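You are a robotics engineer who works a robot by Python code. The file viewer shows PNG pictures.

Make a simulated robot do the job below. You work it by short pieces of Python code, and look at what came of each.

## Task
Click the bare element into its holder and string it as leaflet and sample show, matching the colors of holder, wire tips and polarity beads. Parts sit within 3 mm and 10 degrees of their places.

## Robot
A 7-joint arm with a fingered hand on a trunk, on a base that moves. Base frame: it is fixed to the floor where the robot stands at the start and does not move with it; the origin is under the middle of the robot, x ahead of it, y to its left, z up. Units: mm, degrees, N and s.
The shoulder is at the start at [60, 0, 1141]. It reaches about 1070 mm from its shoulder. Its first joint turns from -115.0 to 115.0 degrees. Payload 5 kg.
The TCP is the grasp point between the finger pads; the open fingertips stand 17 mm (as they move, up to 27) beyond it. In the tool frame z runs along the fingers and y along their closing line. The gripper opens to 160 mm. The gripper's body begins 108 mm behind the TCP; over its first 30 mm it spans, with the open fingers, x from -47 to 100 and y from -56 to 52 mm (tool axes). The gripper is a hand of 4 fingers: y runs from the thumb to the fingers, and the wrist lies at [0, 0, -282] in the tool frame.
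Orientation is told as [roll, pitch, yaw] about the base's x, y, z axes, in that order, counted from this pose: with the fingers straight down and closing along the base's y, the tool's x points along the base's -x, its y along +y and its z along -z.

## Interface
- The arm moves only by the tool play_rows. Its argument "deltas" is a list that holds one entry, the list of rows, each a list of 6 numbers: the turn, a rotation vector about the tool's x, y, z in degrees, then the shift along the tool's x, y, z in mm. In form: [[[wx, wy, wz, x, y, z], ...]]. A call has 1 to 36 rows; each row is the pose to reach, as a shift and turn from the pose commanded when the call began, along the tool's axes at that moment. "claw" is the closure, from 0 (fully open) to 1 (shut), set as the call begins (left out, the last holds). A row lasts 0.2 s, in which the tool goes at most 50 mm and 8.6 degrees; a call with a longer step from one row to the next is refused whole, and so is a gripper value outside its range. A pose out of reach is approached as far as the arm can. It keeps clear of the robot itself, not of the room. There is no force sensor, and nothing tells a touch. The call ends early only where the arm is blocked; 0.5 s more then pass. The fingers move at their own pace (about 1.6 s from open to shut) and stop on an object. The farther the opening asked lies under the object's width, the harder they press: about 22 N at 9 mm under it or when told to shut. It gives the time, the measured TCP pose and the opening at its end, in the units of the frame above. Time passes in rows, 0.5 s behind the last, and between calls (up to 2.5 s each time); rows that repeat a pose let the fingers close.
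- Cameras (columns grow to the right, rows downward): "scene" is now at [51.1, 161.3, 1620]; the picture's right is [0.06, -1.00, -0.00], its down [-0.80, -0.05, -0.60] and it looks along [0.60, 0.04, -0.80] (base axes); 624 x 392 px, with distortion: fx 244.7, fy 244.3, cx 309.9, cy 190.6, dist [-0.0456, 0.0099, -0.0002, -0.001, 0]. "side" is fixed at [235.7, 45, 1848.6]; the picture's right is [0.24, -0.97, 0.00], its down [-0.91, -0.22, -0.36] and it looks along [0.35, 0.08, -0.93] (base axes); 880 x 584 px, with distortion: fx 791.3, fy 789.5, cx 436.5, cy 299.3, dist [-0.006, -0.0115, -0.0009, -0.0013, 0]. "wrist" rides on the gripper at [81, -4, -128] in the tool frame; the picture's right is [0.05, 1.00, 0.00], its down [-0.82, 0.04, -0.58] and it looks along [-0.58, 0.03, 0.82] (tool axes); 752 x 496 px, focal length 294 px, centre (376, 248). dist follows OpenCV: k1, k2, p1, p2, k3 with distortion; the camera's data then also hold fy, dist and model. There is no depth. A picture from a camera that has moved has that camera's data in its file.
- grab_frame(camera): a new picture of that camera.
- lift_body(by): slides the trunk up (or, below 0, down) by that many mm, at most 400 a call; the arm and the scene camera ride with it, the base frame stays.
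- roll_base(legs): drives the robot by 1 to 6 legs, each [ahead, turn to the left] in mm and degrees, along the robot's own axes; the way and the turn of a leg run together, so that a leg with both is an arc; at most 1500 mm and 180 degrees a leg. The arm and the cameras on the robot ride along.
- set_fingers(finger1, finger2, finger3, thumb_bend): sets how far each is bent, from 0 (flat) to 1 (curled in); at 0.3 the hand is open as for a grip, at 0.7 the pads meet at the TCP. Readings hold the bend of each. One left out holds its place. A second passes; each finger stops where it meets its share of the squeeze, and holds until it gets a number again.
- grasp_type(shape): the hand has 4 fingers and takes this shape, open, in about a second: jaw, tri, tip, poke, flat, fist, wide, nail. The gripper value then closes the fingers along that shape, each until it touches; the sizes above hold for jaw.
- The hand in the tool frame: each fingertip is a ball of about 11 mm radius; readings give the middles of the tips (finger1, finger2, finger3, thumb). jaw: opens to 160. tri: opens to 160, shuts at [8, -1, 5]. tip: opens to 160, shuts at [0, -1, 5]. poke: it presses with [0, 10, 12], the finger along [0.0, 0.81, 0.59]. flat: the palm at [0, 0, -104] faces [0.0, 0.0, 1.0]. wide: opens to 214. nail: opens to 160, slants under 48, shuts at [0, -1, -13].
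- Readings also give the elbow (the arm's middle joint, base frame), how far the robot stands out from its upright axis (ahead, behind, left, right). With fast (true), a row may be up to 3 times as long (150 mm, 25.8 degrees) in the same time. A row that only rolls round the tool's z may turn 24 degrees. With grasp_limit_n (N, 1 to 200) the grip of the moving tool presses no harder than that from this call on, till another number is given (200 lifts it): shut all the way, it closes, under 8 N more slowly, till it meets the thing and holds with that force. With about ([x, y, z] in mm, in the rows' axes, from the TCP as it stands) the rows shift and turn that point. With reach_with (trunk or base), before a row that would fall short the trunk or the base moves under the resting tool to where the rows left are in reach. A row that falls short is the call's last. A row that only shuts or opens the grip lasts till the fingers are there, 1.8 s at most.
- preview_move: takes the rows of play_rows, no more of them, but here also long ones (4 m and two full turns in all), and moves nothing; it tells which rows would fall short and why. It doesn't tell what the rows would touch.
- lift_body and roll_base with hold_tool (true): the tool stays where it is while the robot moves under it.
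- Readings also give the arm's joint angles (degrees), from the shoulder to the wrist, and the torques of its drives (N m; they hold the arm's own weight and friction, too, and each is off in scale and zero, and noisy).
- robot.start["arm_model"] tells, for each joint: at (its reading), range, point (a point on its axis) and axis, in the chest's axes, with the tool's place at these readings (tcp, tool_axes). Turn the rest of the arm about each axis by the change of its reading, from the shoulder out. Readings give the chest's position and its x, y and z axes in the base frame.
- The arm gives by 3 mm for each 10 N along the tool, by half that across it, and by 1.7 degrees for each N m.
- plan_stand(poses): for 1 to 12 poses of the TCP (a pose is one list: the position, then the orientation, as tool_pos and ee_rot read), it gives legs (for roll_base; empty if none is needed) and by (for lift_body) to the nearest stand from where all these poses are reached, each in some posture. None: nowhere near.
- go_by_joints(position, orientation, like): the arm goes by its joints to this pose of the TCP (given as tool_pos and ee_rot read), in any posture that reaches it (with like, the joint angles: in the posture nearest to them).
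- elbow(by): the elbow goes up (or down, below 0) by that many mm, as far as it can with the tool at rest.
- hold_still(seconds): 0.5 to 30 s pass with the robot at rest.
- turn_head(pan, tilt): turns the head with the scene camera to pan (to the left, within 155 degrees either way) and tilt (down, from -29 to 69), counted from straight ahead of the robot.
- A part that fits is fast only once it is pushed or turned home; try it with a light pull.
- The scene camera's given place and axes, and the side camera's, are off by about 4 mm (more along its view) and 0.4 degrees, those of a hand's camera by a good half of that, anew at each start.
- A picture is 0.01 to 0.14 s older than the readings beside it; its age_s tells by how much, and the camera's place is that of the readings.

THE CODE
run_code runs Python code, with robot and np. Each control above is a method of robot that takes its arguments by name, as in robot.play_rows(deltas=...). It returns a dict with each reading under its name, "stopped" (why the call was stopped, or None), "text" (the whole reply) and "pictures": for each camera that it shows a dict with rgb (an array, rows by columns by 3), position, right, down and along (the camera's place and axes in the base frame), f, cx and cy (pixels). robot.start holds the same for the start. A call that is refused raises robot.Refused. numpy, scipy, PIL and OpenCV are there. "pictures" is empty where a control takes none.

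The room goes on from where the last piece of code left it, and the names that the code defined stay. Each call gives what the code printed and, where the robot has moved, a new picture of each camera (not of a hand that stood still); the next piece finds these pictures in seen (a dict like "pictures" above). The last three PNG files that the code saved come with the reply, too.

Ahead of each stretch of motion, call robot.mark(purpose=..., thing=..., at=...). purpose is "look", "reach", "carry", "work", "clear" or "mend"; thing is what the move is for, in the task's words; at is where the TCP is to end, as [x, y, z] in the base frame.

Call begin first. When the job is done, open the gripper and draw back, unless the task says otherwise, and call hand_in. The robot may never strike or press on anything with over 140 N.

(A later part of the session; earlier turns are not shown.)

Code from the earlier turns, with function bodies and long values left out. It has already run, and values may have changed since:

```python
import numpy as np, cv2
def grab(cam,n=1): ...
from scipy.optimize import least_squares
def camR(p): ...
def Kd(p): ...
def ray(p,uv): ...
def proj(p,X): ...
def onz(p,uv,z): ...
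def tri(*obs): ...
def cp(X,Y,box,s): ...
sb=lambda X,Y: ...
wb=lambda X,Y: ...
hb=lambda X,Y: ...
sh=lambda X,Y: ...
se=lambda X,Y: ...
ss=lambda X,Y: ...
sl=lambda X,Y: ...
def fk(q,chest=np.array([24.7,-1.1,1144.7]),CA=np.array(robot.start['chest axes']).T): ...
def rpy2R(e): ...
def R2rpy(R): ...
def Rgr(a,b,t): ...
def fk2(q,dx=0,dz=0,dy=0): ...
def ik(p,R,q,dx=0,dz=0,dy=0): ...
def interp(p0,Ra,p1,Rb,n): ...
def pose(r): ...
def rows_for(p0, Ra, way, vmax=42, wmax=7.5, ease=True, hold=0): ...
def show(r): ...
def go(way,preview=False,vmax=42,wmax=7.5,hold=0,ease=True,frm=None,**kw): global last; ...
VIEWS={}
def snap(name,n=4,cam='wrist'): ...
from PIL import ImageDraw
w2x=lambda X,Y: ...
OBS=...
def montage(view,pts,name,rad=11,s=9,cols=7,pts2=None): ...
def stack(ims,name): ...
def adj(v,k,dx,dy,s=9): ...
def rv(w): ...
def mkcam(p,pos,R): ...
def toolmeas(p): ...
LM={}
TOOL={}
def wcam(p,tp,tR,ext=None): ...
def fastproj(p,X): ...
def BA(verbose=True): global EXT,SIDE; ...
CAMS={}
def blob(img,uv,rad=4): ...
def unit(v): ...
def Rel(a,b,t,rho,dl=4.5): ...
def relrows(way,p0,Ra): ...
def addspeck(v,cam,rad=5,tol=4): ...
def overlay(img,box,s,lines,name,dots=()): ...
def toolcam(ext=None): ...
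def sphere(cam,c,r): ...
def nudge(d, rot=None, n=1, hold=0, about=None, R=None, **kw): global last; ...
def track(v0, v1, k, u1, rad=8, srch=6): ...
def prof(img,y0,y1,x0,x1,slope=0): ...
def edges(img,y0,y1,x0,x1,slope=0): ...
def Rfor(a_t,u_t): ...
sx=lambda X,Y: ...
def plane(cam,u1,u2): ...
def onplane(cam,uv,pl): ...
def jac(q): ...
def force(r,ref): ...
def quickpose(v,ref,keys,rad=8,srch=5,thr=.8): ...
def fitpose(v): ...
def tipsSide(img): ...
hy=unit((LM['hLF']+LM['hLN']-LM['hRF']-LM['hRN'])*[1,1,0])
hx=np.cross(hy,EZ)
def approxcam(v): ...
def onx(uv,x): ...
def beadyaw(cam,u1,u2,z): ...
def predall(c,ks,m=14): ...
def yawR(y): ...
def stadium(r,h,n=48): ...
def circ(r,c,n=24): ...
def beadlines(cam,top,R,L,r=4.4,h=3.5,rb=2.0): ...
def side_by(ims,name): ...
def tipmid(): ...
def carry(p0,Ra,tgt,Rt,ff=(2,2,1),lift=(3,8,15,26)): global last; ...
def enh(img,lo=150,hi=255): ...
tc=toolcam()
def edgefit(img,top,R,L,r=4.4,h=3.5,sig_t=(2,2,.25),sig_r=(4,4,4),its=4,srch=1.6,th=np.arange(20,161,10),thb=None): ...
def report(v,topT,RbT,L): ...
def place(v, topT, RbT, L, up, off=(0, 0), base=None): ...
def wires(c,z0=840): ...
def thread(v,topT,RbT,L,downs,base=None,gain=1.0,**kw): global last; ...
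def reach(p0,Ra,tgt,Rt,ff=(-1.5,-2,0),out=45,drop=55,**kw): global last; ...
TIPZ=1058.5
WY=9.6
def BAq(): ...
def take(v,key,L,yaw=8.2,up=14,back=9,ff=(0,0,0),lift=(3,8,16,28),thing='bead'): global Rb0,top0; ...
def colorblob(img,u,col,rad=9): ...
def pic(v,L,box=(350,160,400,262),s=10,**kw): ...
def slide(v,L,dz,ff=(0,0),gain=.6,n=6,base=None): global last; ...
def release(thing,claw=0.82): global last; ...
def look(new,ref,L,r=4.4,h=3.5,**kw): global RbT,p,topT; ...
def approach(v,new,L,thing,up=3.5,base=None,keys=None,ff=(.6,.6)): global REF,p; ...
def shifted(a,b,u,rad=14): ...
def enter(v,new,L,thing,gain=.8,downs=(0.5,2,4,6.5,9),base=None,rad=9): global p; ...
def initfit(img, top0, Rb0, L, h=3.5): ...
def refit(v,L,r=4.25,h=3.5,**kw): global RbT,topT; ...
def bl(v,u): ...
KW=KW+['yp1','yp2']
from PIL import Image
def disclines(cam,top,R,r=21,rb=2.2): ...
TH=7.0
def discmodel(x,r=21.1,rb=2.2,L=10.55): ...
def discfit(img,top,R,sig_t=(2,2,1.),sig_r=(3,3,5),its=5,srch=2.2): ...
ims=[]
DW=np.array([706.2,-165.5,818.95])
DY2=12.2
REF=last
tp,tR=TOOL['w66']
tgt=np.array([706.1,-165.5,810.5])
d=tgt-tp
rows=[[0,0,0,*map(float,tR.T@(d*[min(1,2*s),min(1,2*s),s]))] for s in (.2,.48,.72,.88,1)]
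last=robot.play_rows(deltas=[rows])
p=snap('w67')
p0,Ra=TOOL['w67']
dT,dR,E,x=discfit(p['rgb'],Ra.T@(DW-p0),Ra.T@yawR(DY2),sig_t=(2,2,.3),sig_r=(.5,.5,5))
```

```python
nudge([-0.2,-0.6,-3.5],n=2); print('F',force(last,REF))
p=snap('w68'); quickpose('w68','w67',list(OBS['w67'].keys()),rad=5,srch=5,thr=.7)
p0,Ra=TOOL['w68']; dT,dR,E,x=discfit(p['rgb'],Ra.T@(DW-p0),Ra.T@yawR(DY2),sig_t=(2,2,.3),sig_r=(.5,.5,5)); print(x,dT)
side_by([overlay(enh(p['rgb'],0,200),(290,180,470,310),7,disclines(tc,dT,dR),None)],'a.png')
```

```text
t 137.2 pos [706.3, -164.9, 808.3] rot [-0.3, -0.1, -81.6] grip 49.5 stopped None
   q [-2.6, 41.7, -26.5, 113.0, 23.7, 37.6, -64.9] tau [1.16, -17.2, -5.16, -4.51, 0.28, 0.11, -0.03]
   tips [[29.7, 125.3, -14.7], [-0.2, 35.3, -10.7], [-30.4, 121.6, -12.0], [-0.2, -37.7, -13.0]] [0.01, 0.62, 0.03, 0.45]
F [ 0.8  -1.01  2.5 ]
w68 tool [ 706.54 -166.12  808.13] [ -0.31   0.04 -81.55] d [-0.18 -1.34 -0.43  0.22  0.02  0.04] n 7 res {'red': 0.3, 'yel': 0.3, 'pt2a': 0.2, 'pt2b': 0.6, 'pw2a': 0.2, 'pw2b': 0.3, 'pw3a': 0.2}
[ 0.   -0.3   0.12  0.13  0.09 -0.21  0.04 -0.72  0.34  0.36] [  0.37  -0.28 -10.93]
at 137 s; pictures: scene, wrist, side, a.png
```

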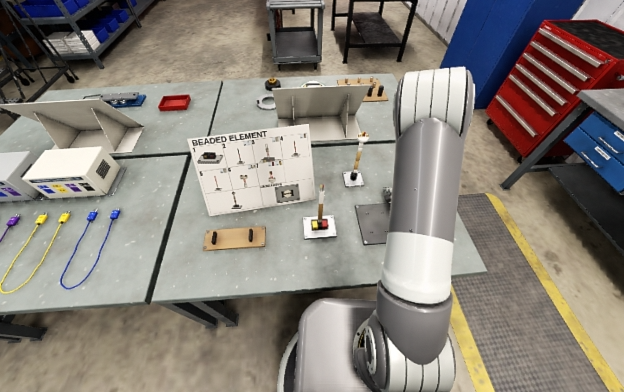

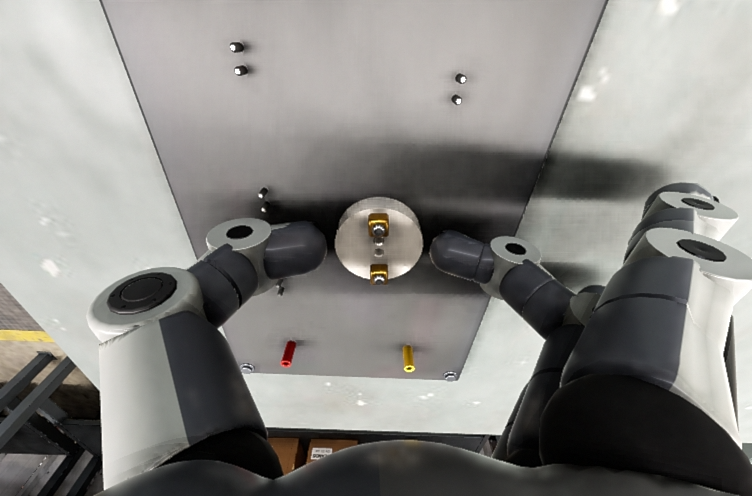

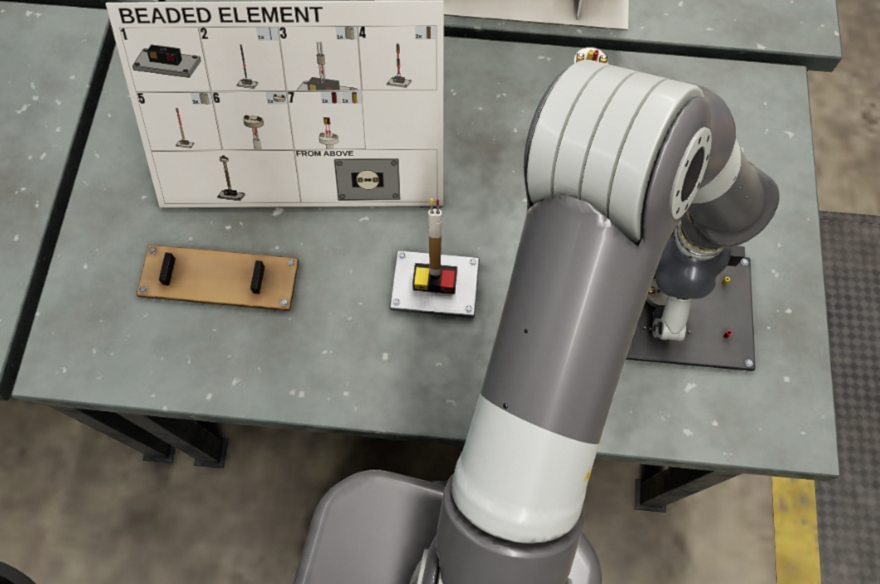

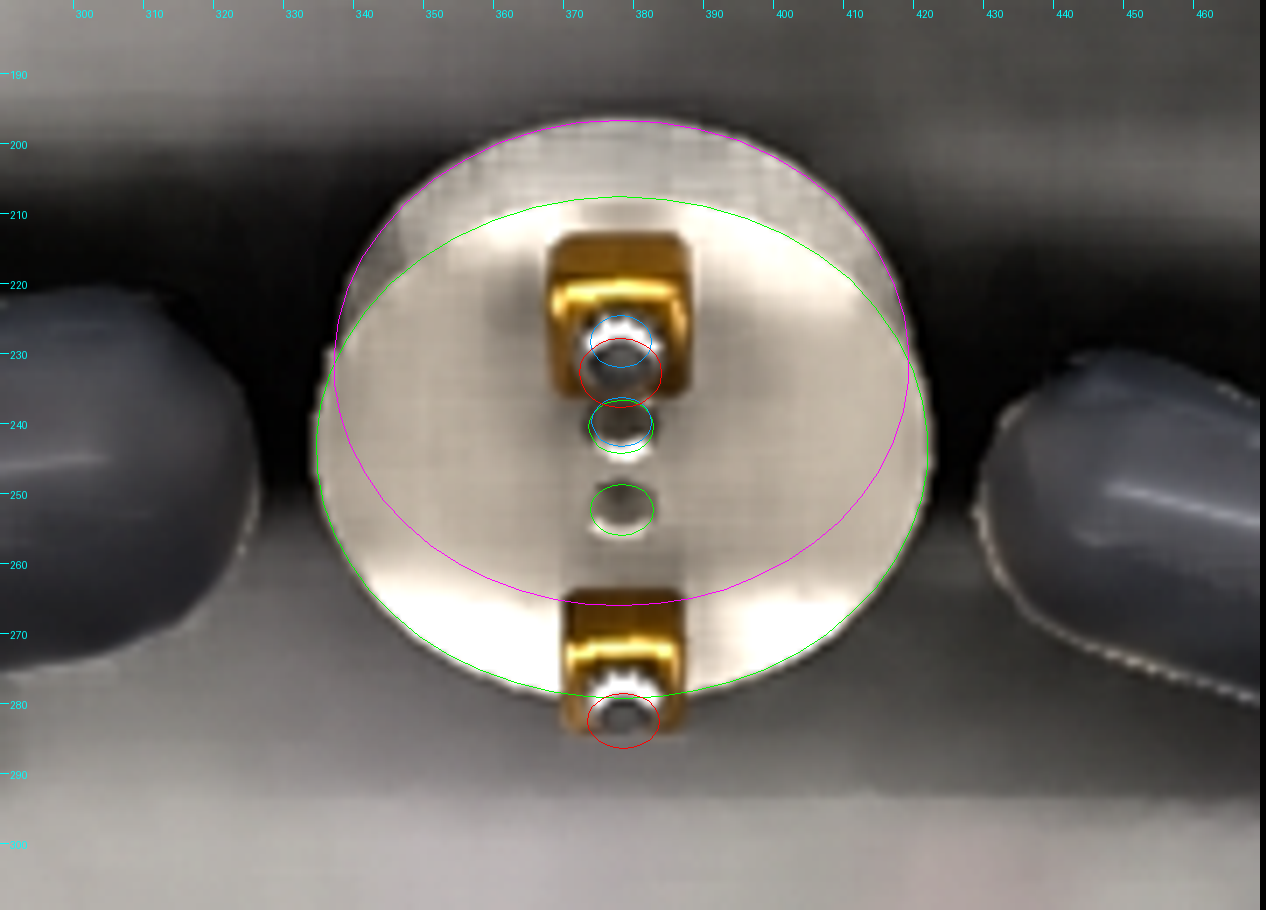

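```python
robot.mark(purpose="reach",thing="terminal disc",at=[706.4,-165.8,807.5])
nudge([0,0.2,-1.5],n=1,hold=4,claw=1,grasp_limit_n=5); print('F',force(last,REF))
p=snap('w69'); quickpose('w69','w68',list(OBS['w68'].keys()),rad=5,srch=5,thr=.7)
p0,Ra=TOOL['w69']; dT,dR,E,x=discfit(p['rgb'],Ra.T@(DW-p0),Ra.T@yawR(DY2),sig_t=(2,2,.3),sig_r=(1,1,5)); print(x,dT)
side_by([overlay(enh(p['rgb'],0,200),(290,180,470,310),7,disclines(tc,dT,dR),None)],'a.png')
```

```text
t 138.7 pos [706.3, -165.7, 806.2] rot [-0.2, -0.1, -81.6] grip 38.4 stopped None
   q [-2.4, 41.7, -26.2, 113.2, 24.0, 37.2, -65.0] tau [1.31, -17.72, -5.94, -4.7, 0.05, 0.06, 0.06]
   tips [[30.0, 112.5, -5.1], [-0.7, 30.2, -11.9], [-30.0, 111.3, -2.7], [-0.6, -31.2, -14.3]] [0.12, 0.65, 0.12, 0.51]
F [ 1.47 -0.27  0.53]
w69 tool [ 706.1  -165.76  806.32] [ -0.22   0.06 -81.55] d [-0.32 -0.04  1.02  0.2   0.03  0.04] n 7 res {'red': 0.4, 'yel': 0.2, 'pt2a': 0.1, 'pt2b': 0.5, 'pw2a': 0.4, 'pw2b': 0.3, 'pw3a': 0.3}
[ 0.36 -0.23  0.16  0.43 -0.06  0.51  0.07  0.4   0.24  0.23] [  0.05   0.46 -12.79]
at 139 s; pictures: scene, wrist, side, a.png
```

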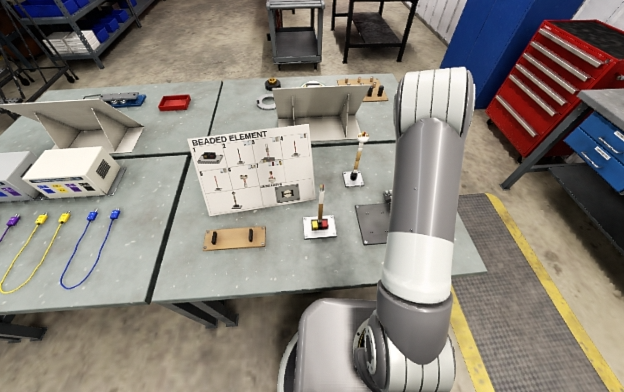

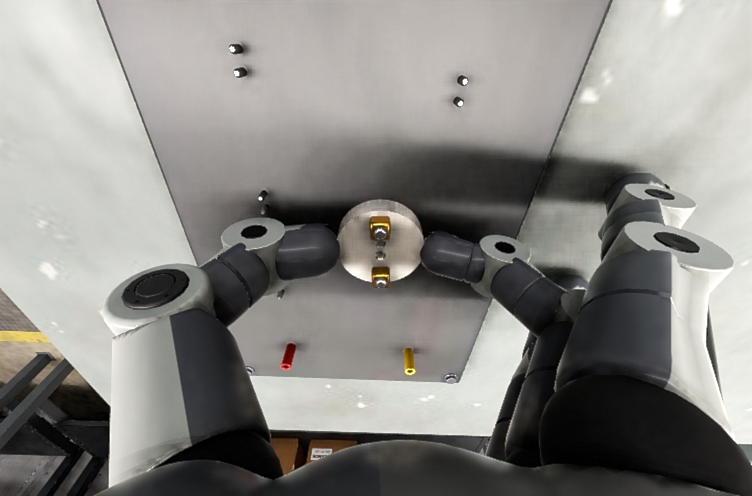

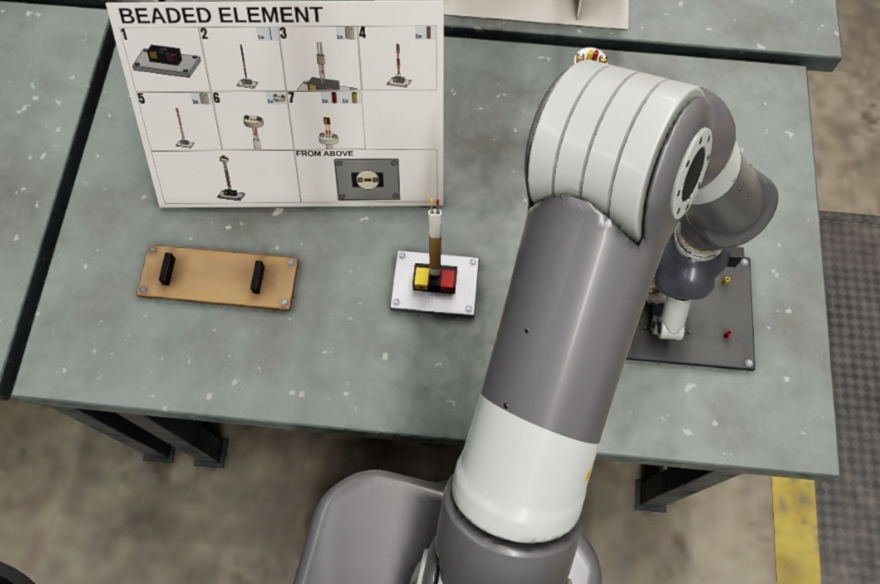

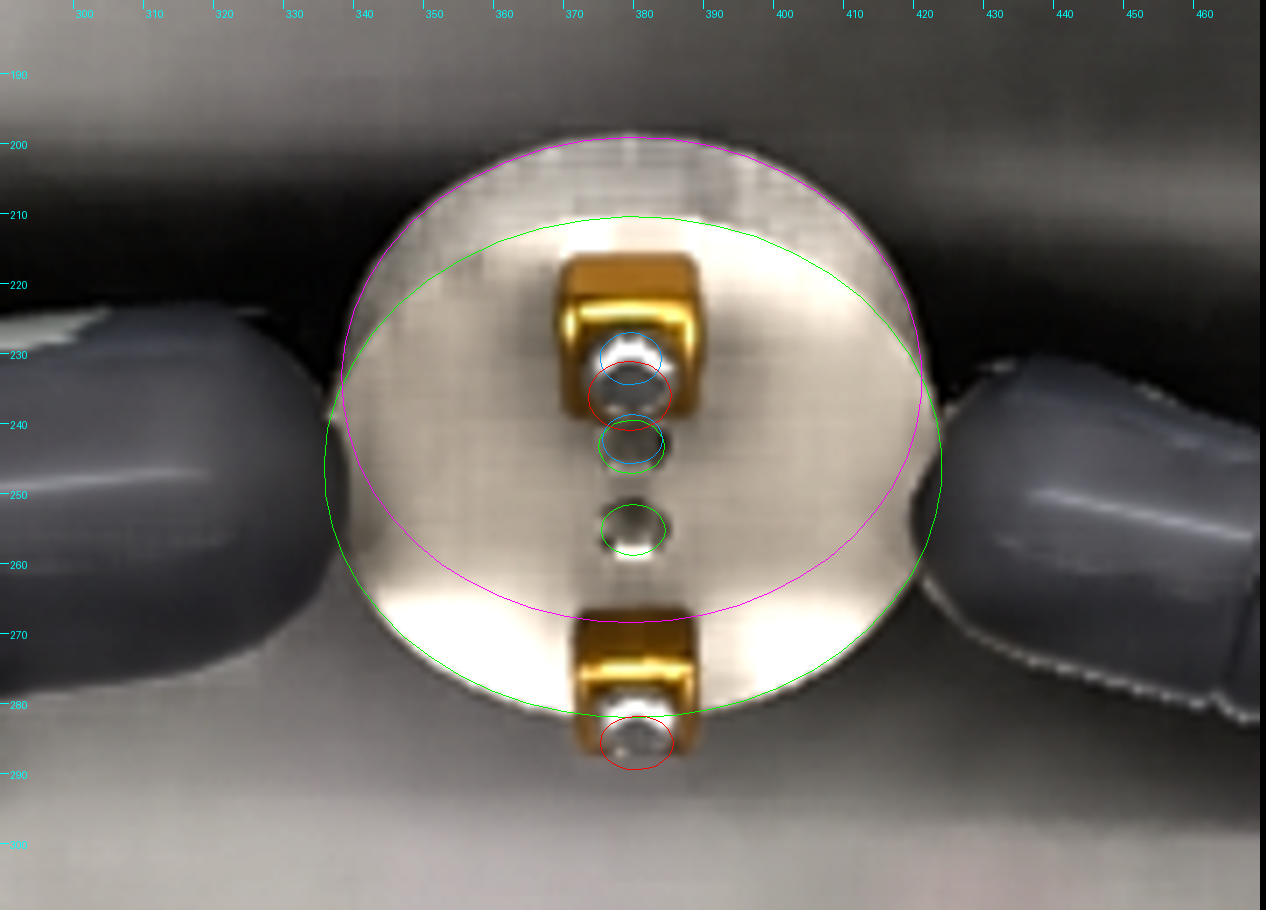

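```python
dT0,dR0=dT.copy(),dR.copy()
robot.mark(purpose="carry",thing="terminal disc",at=[706.1,-165.8,814.])
rows=[[0,0,0,*map(float,Ra.T@np.array([0,0,z]))] for z in (3.5,8)]
last=robot.play_rows(deltas=[rows]); show(last)
p=snap('w70'); quickpose('w70','w69',list(OBS['w69'].keys()),rad=5,srch=4,thr=.7)
dT,dR,E,x=discfit(p['rgb'],dT0,dR0); print(x, dT)
side_by([overlay(enh(p['rgb'],0,200),(290,180,470,310),7,disclines(tc,dT,dR),None,dots=[(e,(255,0,0)) for e in E])],'a.png')
```

```text
t 139.6 pos [705.2, -165.4, 813.8] rot [-0.3, -0.1, -81.6] grip 38.2 stopped None
   q [-2.8, 41.0, -26.8, 113.3, 23.2, 38.1, -64.7] tau [0.58, -18.88, -6.7, -5.86, -0.03, 0.05, 0.04]
   tips [[29.9, 100.4, 1.0], [-0.2, 29.8, -12.2], [-30.1, 104.7, -0.3], [-0.6, -31.2, -14.3]] [0.22, 0.65, 0.18, 0.5]
w70 tool [ 705.42 -165.85  812.73] [ -0.34   0.07 -81.59] d [ 0.05 -0.74 -0.79  0.19  0.01  0.02] n 7 res {'red': 0.4, 'yel': 0.2, 'pt2a': 0.1, 'pt2b': 0.4, 'pw2a': 0.3, 'pw2b': 0.1, 'pw3a': 0.4}
[-0.16  0.38  0.28 -0.36 -0.05  0.18  0.02  0.2   0.17  0.32] [  0.41   0.27 -13.07]
at 140 s; pictures: scene, wrist, side, a.png
```

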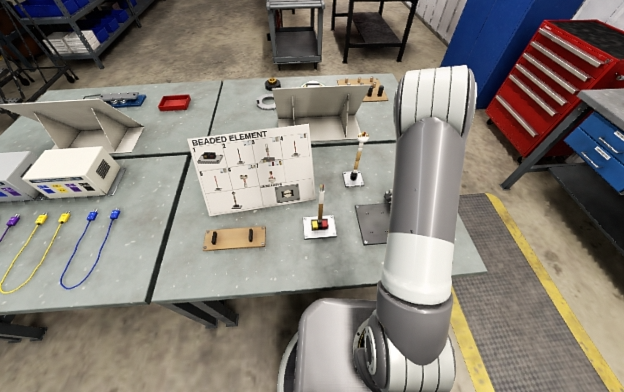

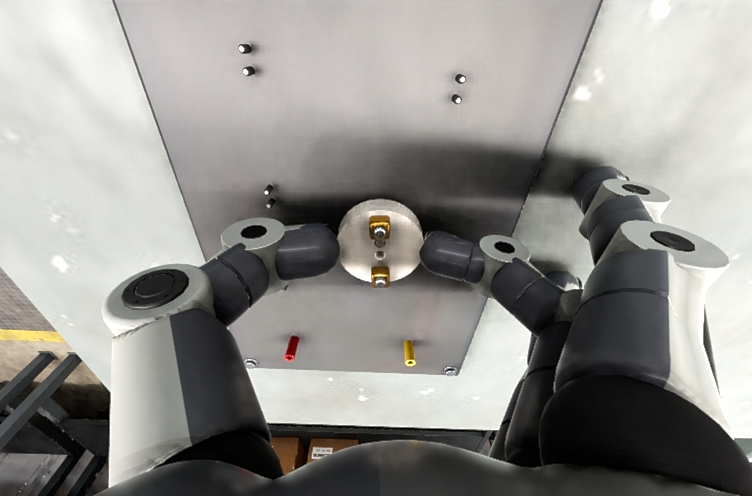

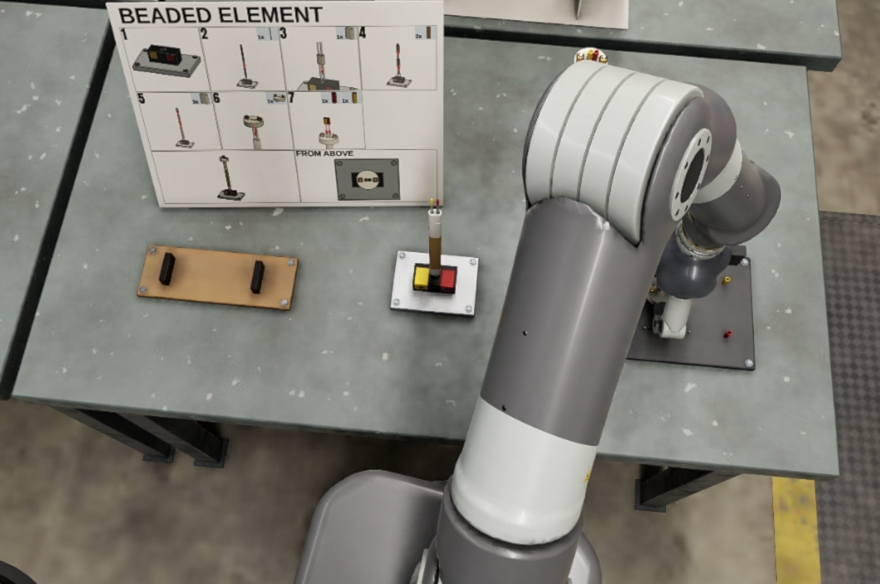

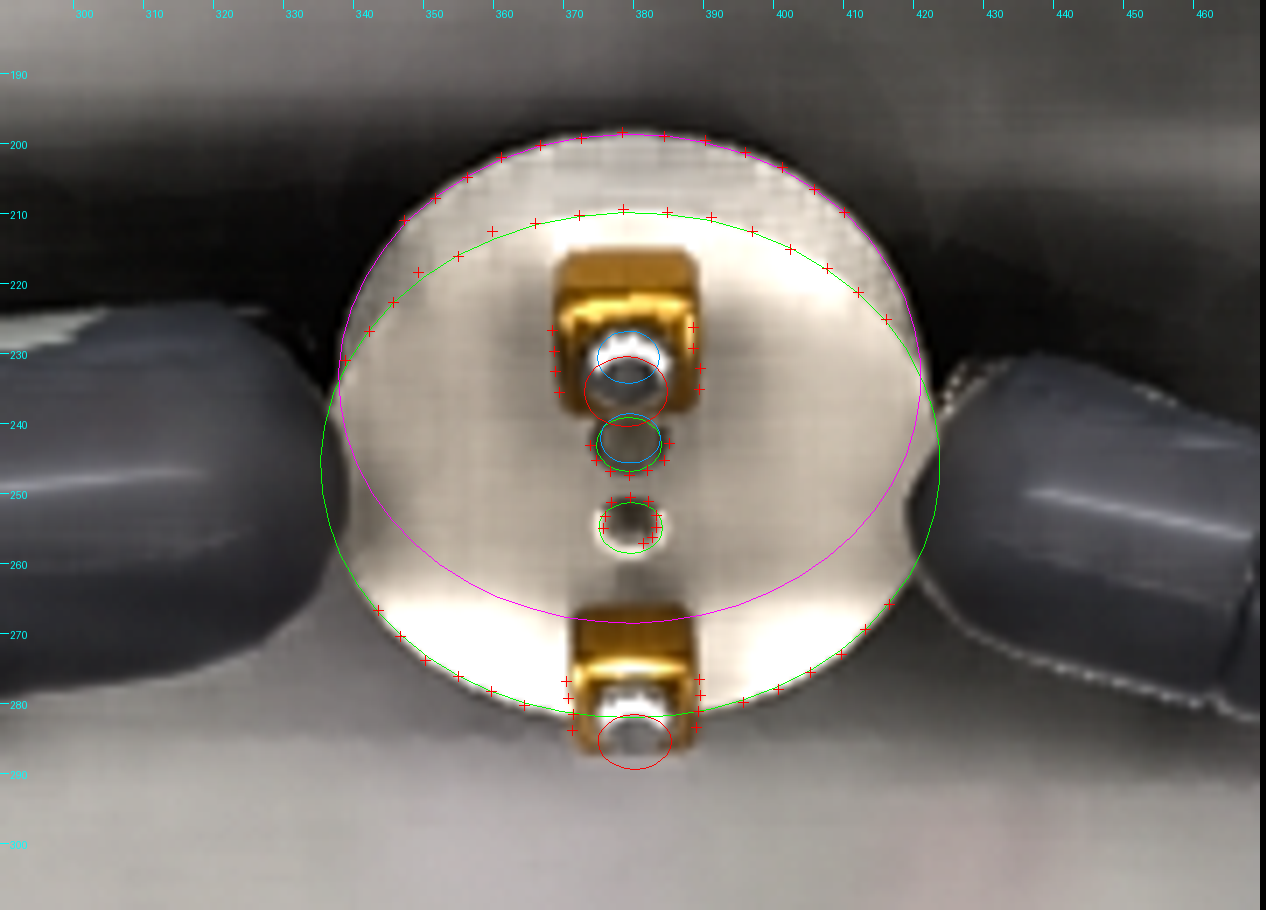

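```python
p=snap('w70b'); t_,R_,E,x=discfit(p['rgb'],dT,dR); print('creep',x[:6])
assert np.abs(x[:3]).max()<.8 and np.abs(x[3:6]).max()<2
top0,Rb0=(dT+t_)/2,dR.copy(); DL=10.6
p0,Ra=TOOL['w70']
tgt,Rt=place('w70',top0,Rb0,DL,14,off=(0,-22)); print(tgt,R2rpy(Rt))
robot.mark(purpose="carry",thing="terminal disc",at=[float(a) for a in tgt]); carry(p0,Ra,tgt,Rt,ff=np.array([0,0,0.]),lift=(5,14,28))
p=snap('w71'); quickpose('w71','w53',KW,rad=5,srch=5,thr=.7)
topT,RbT,E,x=discfit(p['rgb'],top0,Rb0); print(x); report('w71',topT,RbT,DL)
side_by([overlay(p['rgb'],(320,130,440,295),6,disclines(tc,topT,RbT)+wires(CAMS['w71']),None),overlay(p['rgb'],(320,130,440,295),6,[],None)],'a.png')
```

```text
creep [-0.    0.14  0.2  -0.    0.04 -0.02]
[ 650.53  124.19 1069.93] [ -0.33  -0.02 -84.85]
t 143.7 pos [652.2, 122.7, 1069.4] rot [-0.3, -0.3, -85.2] grip 37.9 stopped None
   q [-48.9, 5.3, -34.4, 116.5, -15.6, 69.0, -11.1] tau [0.43, -10.42, -1.97, -9.1, -0.07, -0.34, 0.05]
   tips [[30.5, 100.1, 1.8], [-0.2, 29.8, -12.2], [-29.7, 103.6, 1.1], [-0.6, -31.2, -14.3]] [0.23, 0.65, 0.19, 0.5]
w71 tool [ 651.35  122.23 1070.06] [ -0.2   -0.32 -85.14] d [ 0.06 -0.34  0.21 -0.03 -0.02  0.02] n 5 res {'tLF': 0.6, 'tRF': 0.3, 'tRN': 0.2, 'spw30': 0.5, 'yp2': 2.1}
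[-0.01 -0.21 -0.53 -0.14  0.13 -0.21  0.   -0.25  0.11  0.42]
bottom-tips: across 0.50 along -24.28 up 13.60  lean deg (hx,hy) [0.  0.4] yaw 9.1
at 144 s; pictures: scene, wrist, side, a.png
```

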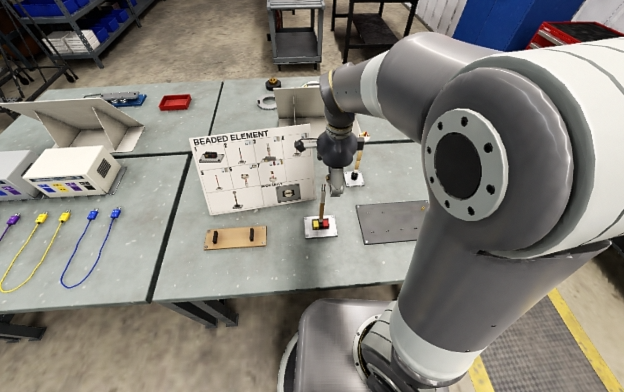

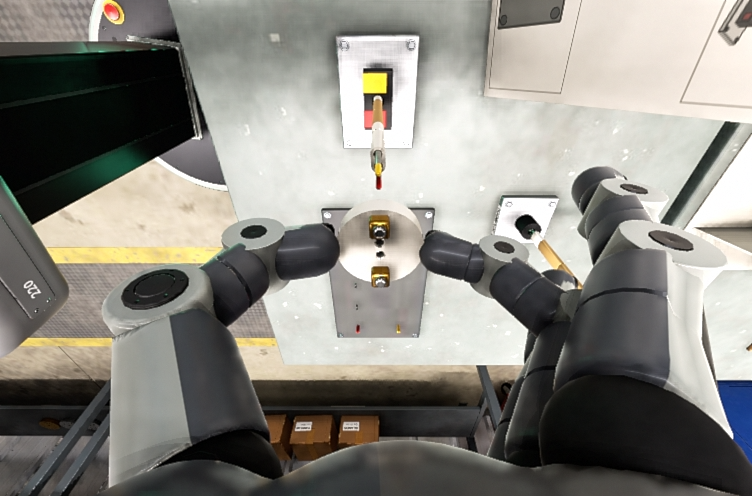

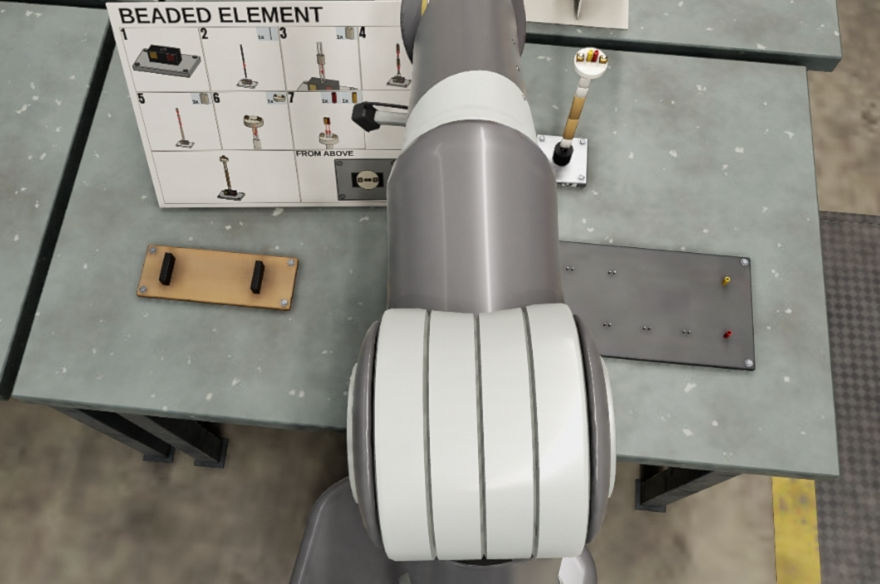

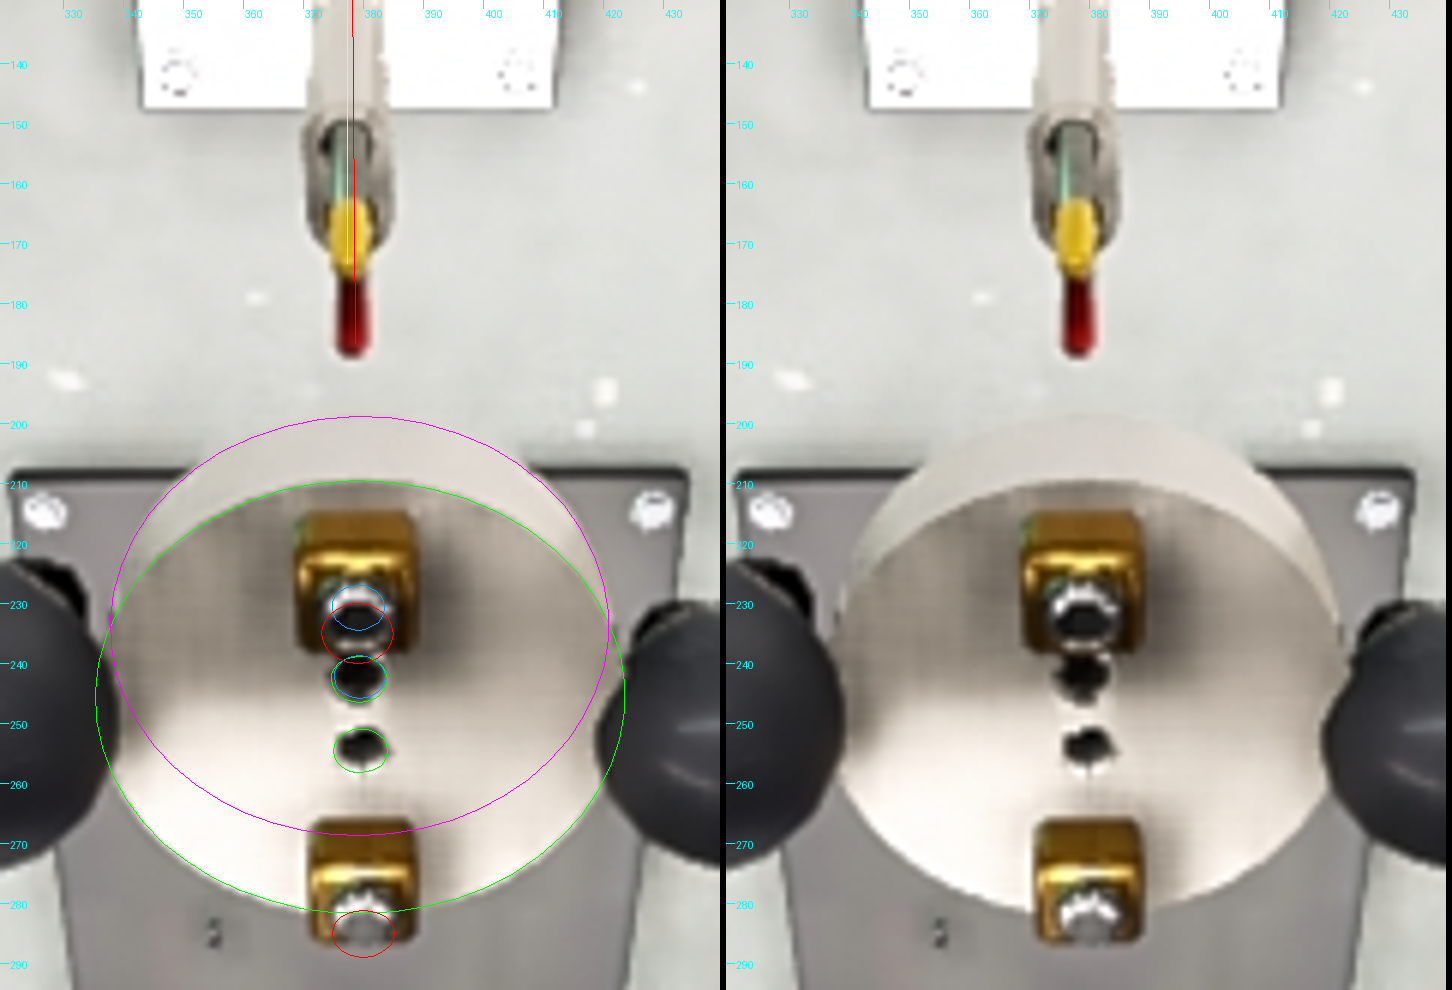

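```python
print(OBS['w53'].keys(), [v for v in OBS])
c=CAMS['w71']; img=VIEWS['w71']['rgb']
ks=[k for k in LM if k.startswith(('h','t','spw','yp','red','yel')) and k not in('t1','t2','hole')]
ims=[]
for k in ks:
    u=proj(c,LM[k])
    if 15<u[0]<735 and 15<u[1]<440:
        b=(int(u[0])-10,int(u[1])-10,int(u[0])+11,int(u[1])+11); im=overlay(img,b,9,[],None,dots=[(u,(255,0,0))]+([(OBS['w71'][k],(0,255,0))] if k in OBS['w71'] else [])); ImageDraw.Draw(im).text((60,170),k+str(np.round(u,1)),fill=(255,0,255)); ims.append(im)
M=Image.new('RGB',(195*7,195*((len(ims)+6)//7)))
for i,im in enumerate(ims): M.paste(im,(195*(i%7),195*(i//7)))
M.save('a.png')
```

```text
dict_keys(['tLF', 'tRF', 'tRN', 'spw30', 'spw31', 'yT', 'yp1', 'yp2']) ['s0', 'w0', 'w1', 'w2', 'w3', 'w4', 'w5', 'w6', 'w7', 'w8', 'w9', 'w16', 'w17', 'w18', 'w20', 'w24', 'w25', 'w27', 'w32', 'w34', 'w38', 'w40', 'w44', 'w46', 'w51', 'w53', 'w59', 'w60', 'w61', 'w62', 'w63', 'w64', 'w65', 'w66', 'w67', 'w68', 'w69', 'w70', 'w71']
at 144 s; pictures: a.png
```

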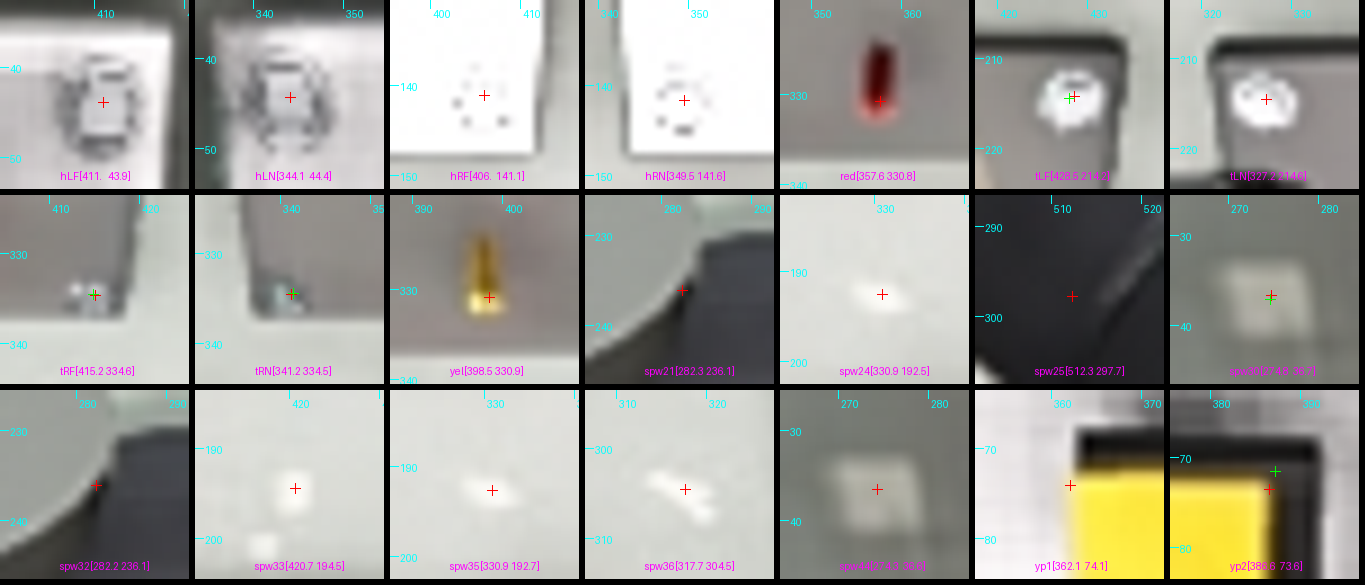

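```python
OBS['w71']={'hLF':(411.1,44.9),'hLN':(343.9,45.0),'tLF':(428.0,214.5),'tLN':(326.8,214.9),'spw24':(330.6,192.7),'spw33':(420.3,194.9),'spw30':(274.6,37.1),'spw36':(317.4,304.9),'red':(357.3,331.3),'yel':(398.0,331.4),'tRF':(414.7,334.9),'tRN':(340.8,335.0)}
fitpose('w71'); report('w71',topT,RbT,DL)
u=proj(CAMS['w71'],LM['yT']); b=colorblob(img,u,'y',9); b=colorblob(img,b,'y',9); print('yT',u,b)
for k in('yT','rT'): print(k,proj(CAMS['w71'],LM[k]),proj(CAMS['w71'],np.r_[LM[k][:2],TIPZ]))
OBS['w71']['yT']=b; fitpose('w71'); report('w71',topT,RbT,DL)
c=CAMS['w71']; L_=[]
for k,col in(('yT',(0,0,255)),('rT',(0,255,0))):
    for z in (1046.2,1055.5): L_.append((fastproj(c,circ(1.6,(LM[k][0],LM[k][1],z))),col))
    L_.append((fastproj(c,circ(.5,(LM[k][0],LM[k][1],TIPZ))),col))
side_by([overlay(img,(360,140,396,200),16,L_,None),overlay(img,(360,140,396,200),16,[],None)],'a.png')
```

```text
w71 tool [ 651.53  122.63 1069.94] [ -0.19  -0.27 -85.07] d [ 0.24  0.06  0.09  0.02 -0.03  0.09] n 12 res {'hLF': 0.5, 'hLN': 0.1, 'tLF': 0.3, 'tLN': 0.1, 'spw24': 0.2, 'spw33': 0.1, 'spw30': 0.1, 'spw36': 0.1, 'red': 0.2, 'yel': 0.2, 'tRF': 0.1, 'tRN': 0.1}
bottom-tips: across 0.73 along -23.92 up 13.48  lean deg (hx,hy) [0.  0.4] yaw 9.2
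yT [377.1  169.66] (np.float64(377.8015747710533), np.float64(169.1092869196993))
yT [377.1  169.66] [377.09 174.25]
rT [378.3  182.61] [378.33 187.52]
w71 tool [ 651.24  122.41 1070.13] [ -0.13  -0.23 -85.06] d [-0.05 -0.16  0.28  0.07 -0.09  0.1 ] n 13 res {'hLF': 0.5, 'hLN': 0.1, 'tLF': 0.2, 'tLN': 0.1, 'spw24': 0.2, 'spw33': 0.1, 'spw30': 0.1, 'spw36': 0.1, 'red': 0.2, 'yel': 0.2, 'tRF': 0.1, 'tRN': 0.1, 'yT': 0.1}
bottom-tips: across 0.41 along -24.09 up 13.67  lean deg (hx,hy) [-0.1  0.4] yaw 9.2
at 144 s; pictures: a.png
```

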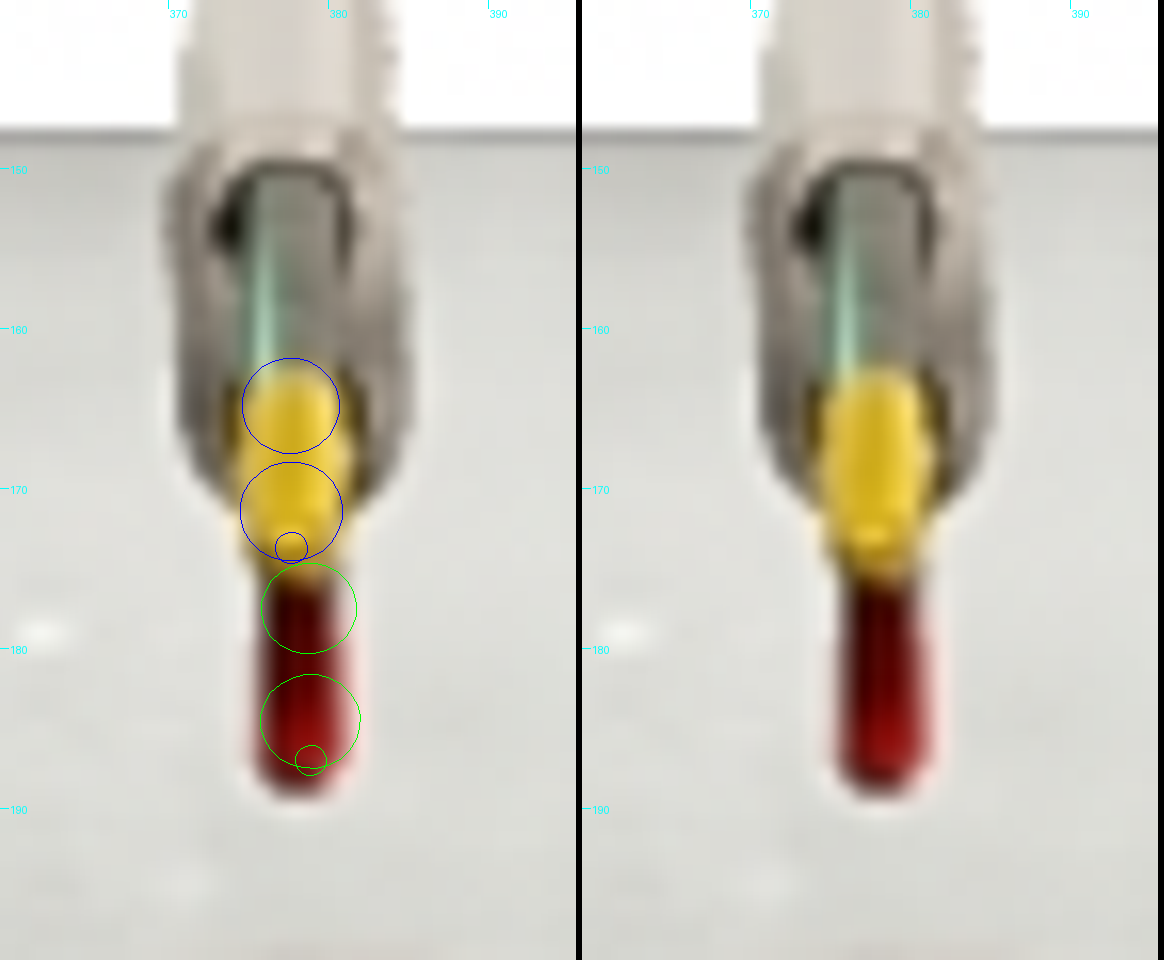

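```python
def pin(v,name,u,z):
    c=CAMS[v]; d=c['right']*(u[0]-c['cx'])/c['f']+c['down']*(u[1]-c['cy'])/c['f']+c['along']
    LM[name]=c['position']+d*(z-c['position'][2])/d[2]; OBS[v][name]=tuple(u); return name
KD=[pin('w71','d_'+k,u,LM[k][2]) for k,u in list(OBS['w71'].items()) if k not in('yT','tLF','tLN') and not k.startswith('d_')]
KD+=[pin('w71','d_y1',(362.6,72.6),836.5),pin('w71','d_y2',(386.5,72.6),836.5),pin('w71','d_c1',(342.5,147.7),808.5),pin('w71','d_c2',(411.5,147.5),808.5)]
WY0=WY; WY=8.6
base=tipmid()-0.15*hx-0.2*hy
approach('w71','w72',DL,"terminal disc",up=4,base=base,keys=KD,ff=(0,.6))
t_,R_,E,x=discfit(p['rgb'],topT,RbT); print(x); report('w72',t_,R_,DL)
c=CAMS['w72']
side_by([overlay(p['rgb'],(320,130,440,295),6,disclines(tc,topT,RbT)+wires(c),None),overlay(p['rgb'],(320,130,440,295),6,[],None)],'a.png')
```

```text
t 145.2 pos [647.6, 148.1, 1060.0] rot [-0.3, -0.2, -85.6] grip 37.9 stopped None
   q [-50.1, 6.7, -33.0, 116.6, -14.0, 67.5, -8.1] tau [1.65, -10.91, -3.01, -9.39, 0.11, -0.03, 0.09]
   tips [[30.5, 100.1, 1.8], [-0.2, 29.8, -12.2], [-29.7, 103.6, 1.1], [-0.6, -31.2, -14.3]] [0.23, 0.65, 0.19, 0.5]
w72 tool [ 646.92  149.22 1060.25] [ -0.25  -0.2  -85.5 ] d [-0.24  0.56  0.14 -0.03 -0.01  0.05] n 13 res {'d_hLF': 0.5, 'd_spw24': 0.1, 'd_spw33': 0.4, 'd_spw30': 0.5, 'd_spw36': 0.2, 'd_red': 0.5, 'd_yel': 0.4, 'd_tRF': 0.4, 'd_tRN': 0.3, 'd_y1': 0.4, 'd_y2': 0.2, 'd_c1': 0.8, 'd_c2': 0.2}
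bottom-tips: across -0.01 along 3.06 up 3.79  lean deg (hx,hy) [0.1 0.3] yaw 8.7
[ 0.01 -0.16 -0.35 -0.08 -0.15  0.   -0.02 -0.43  0.1   0.42]
bottom-tips: across 0.02 along 2.88 up 3.45  lean deg (hx,hy) [-0.1  0.4] yaw 8.7
at 145 s; pictures: scene, wrist, side, a.png
```

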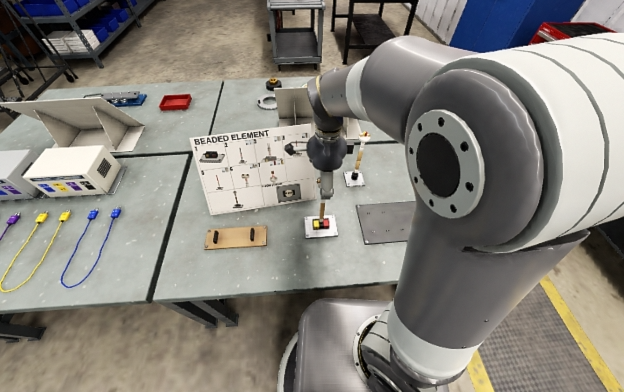

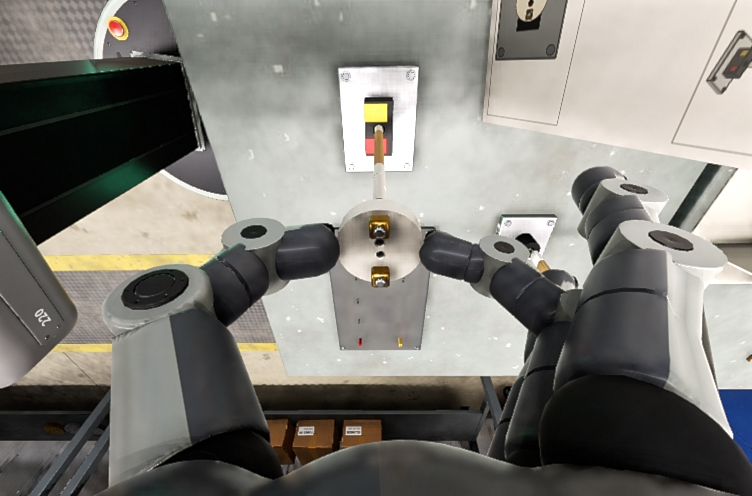

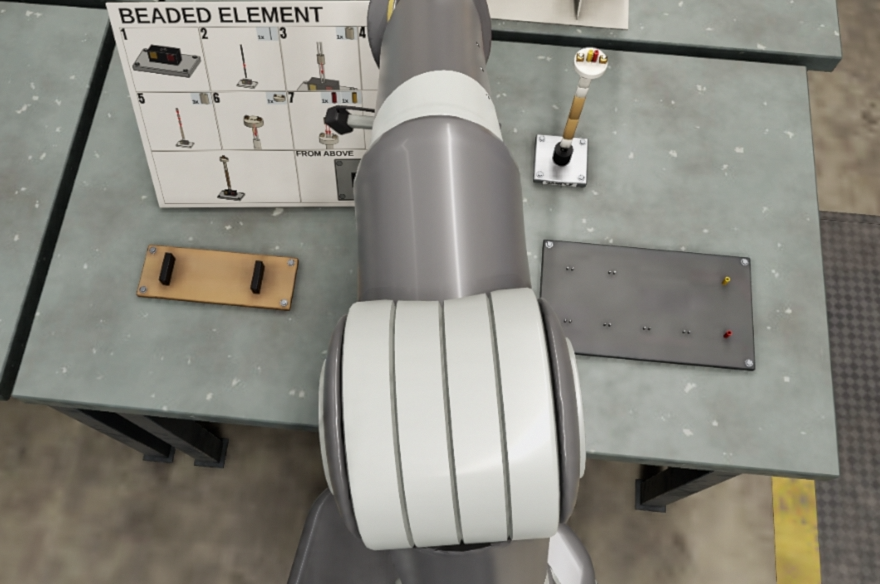

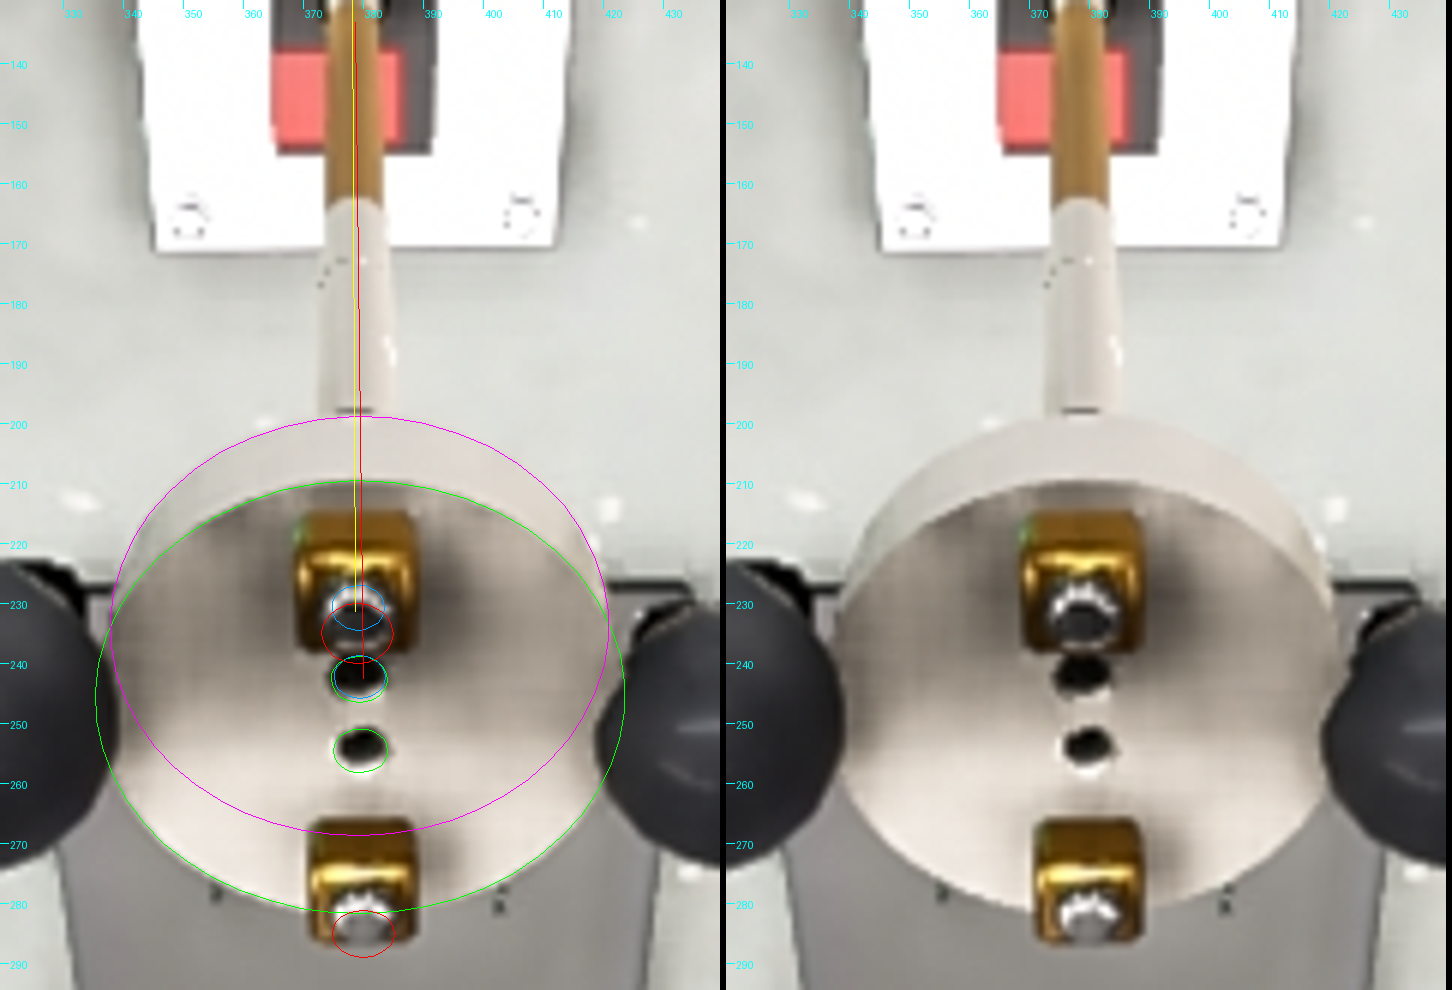

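```python
def darkrow(img,u0,v0,v1):
    g=img[v0:v1,u0-1:u0+2].astype(float).mean((1,2)); return np.round(g).astype(int)
print(list(zip(range(145,156),darkrow(VIEWS['w71']['rgb'],377,145,156))))
print(list(zip(range(193,203),darkrow(VIEWS['w72']['rgb'],378,193,203))))
for z in (1014,1016,1018,1020):
    pin('w71','_s',(377.3,149.6),z); e=LM['_s']-LM['yT']; print(z,'off yellow',round(e@hx,2),round(e@hy,2),'pred in w72',proj(CAMS['w72'],LM['_s']))
del OBS['w71']['_s']
# tan/white border
print(list(zip(range(118,132),VIEWS['w71']['rgb'][118:132,377,2]))); print(list(zip(range(158,168),VIEWS['w72']['rgb'][158:168,378,2])))
```

```text
[(145, np.int64(208)), (146, np.int64(205)), (147, np.int64(193)), (148, np.int64(195)), (149, np.int64(177)), (150, np.int64(96)), (151, np.int64(123)), (152, np.int64(127)), (153, np.int64(123)), (154, np.int64(131)), (155, np.int64(131))]
[(193, np.int64(195)), (194, np.int64(195)), (195, np.int64(195)), (196, np.int64(199)), (197, np.int64(199)), (198, np.int64(125)), (199, np.int64(217)), (200, np.int64(217)), (201, np.int64(210)), (202, np.int64(211))]
1014 off yellow -0.17 -1.99 pred in w72 [378.33 196.96]
1016 off yellow -0.17 -1.38 pred in w72 [378.33 197.46]
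1018 off yellow -0.17 -0.76 pred in w72 [378.33 197.97]
1020 off yellow -0.17 -0.14 pred in w72 [378.32 198.5 ]
[(118, np.uint8(77)), (119, np.uint8(78)), (120, np.uint8(84)), (121, np.uint8(125)), (122, np.uint8(196)), (123, np.uint8(202)), (124, np.uint8(201)), (125, np.uint8(200)), (126, np.uint8(201)), (127, np.uint8(201)), (128, np.uint8(201)), (129, np.uint8(199)), (130, np.uint8(202)), (131, np.uint8(200))]
[(158, np.uint8(68)), (159, np.uint8(68)), (160, np.uint8(68)), (161, np.uint8(70)), (162, np.uint8(98)), (163, np.uint8(182)), (164, np.uint8(191)), (165, np.uint8(188)), (166, np.uint8(188)), (167, np.uint8(188))]
at 145 s; pictures: none, as the robot has not moved
```

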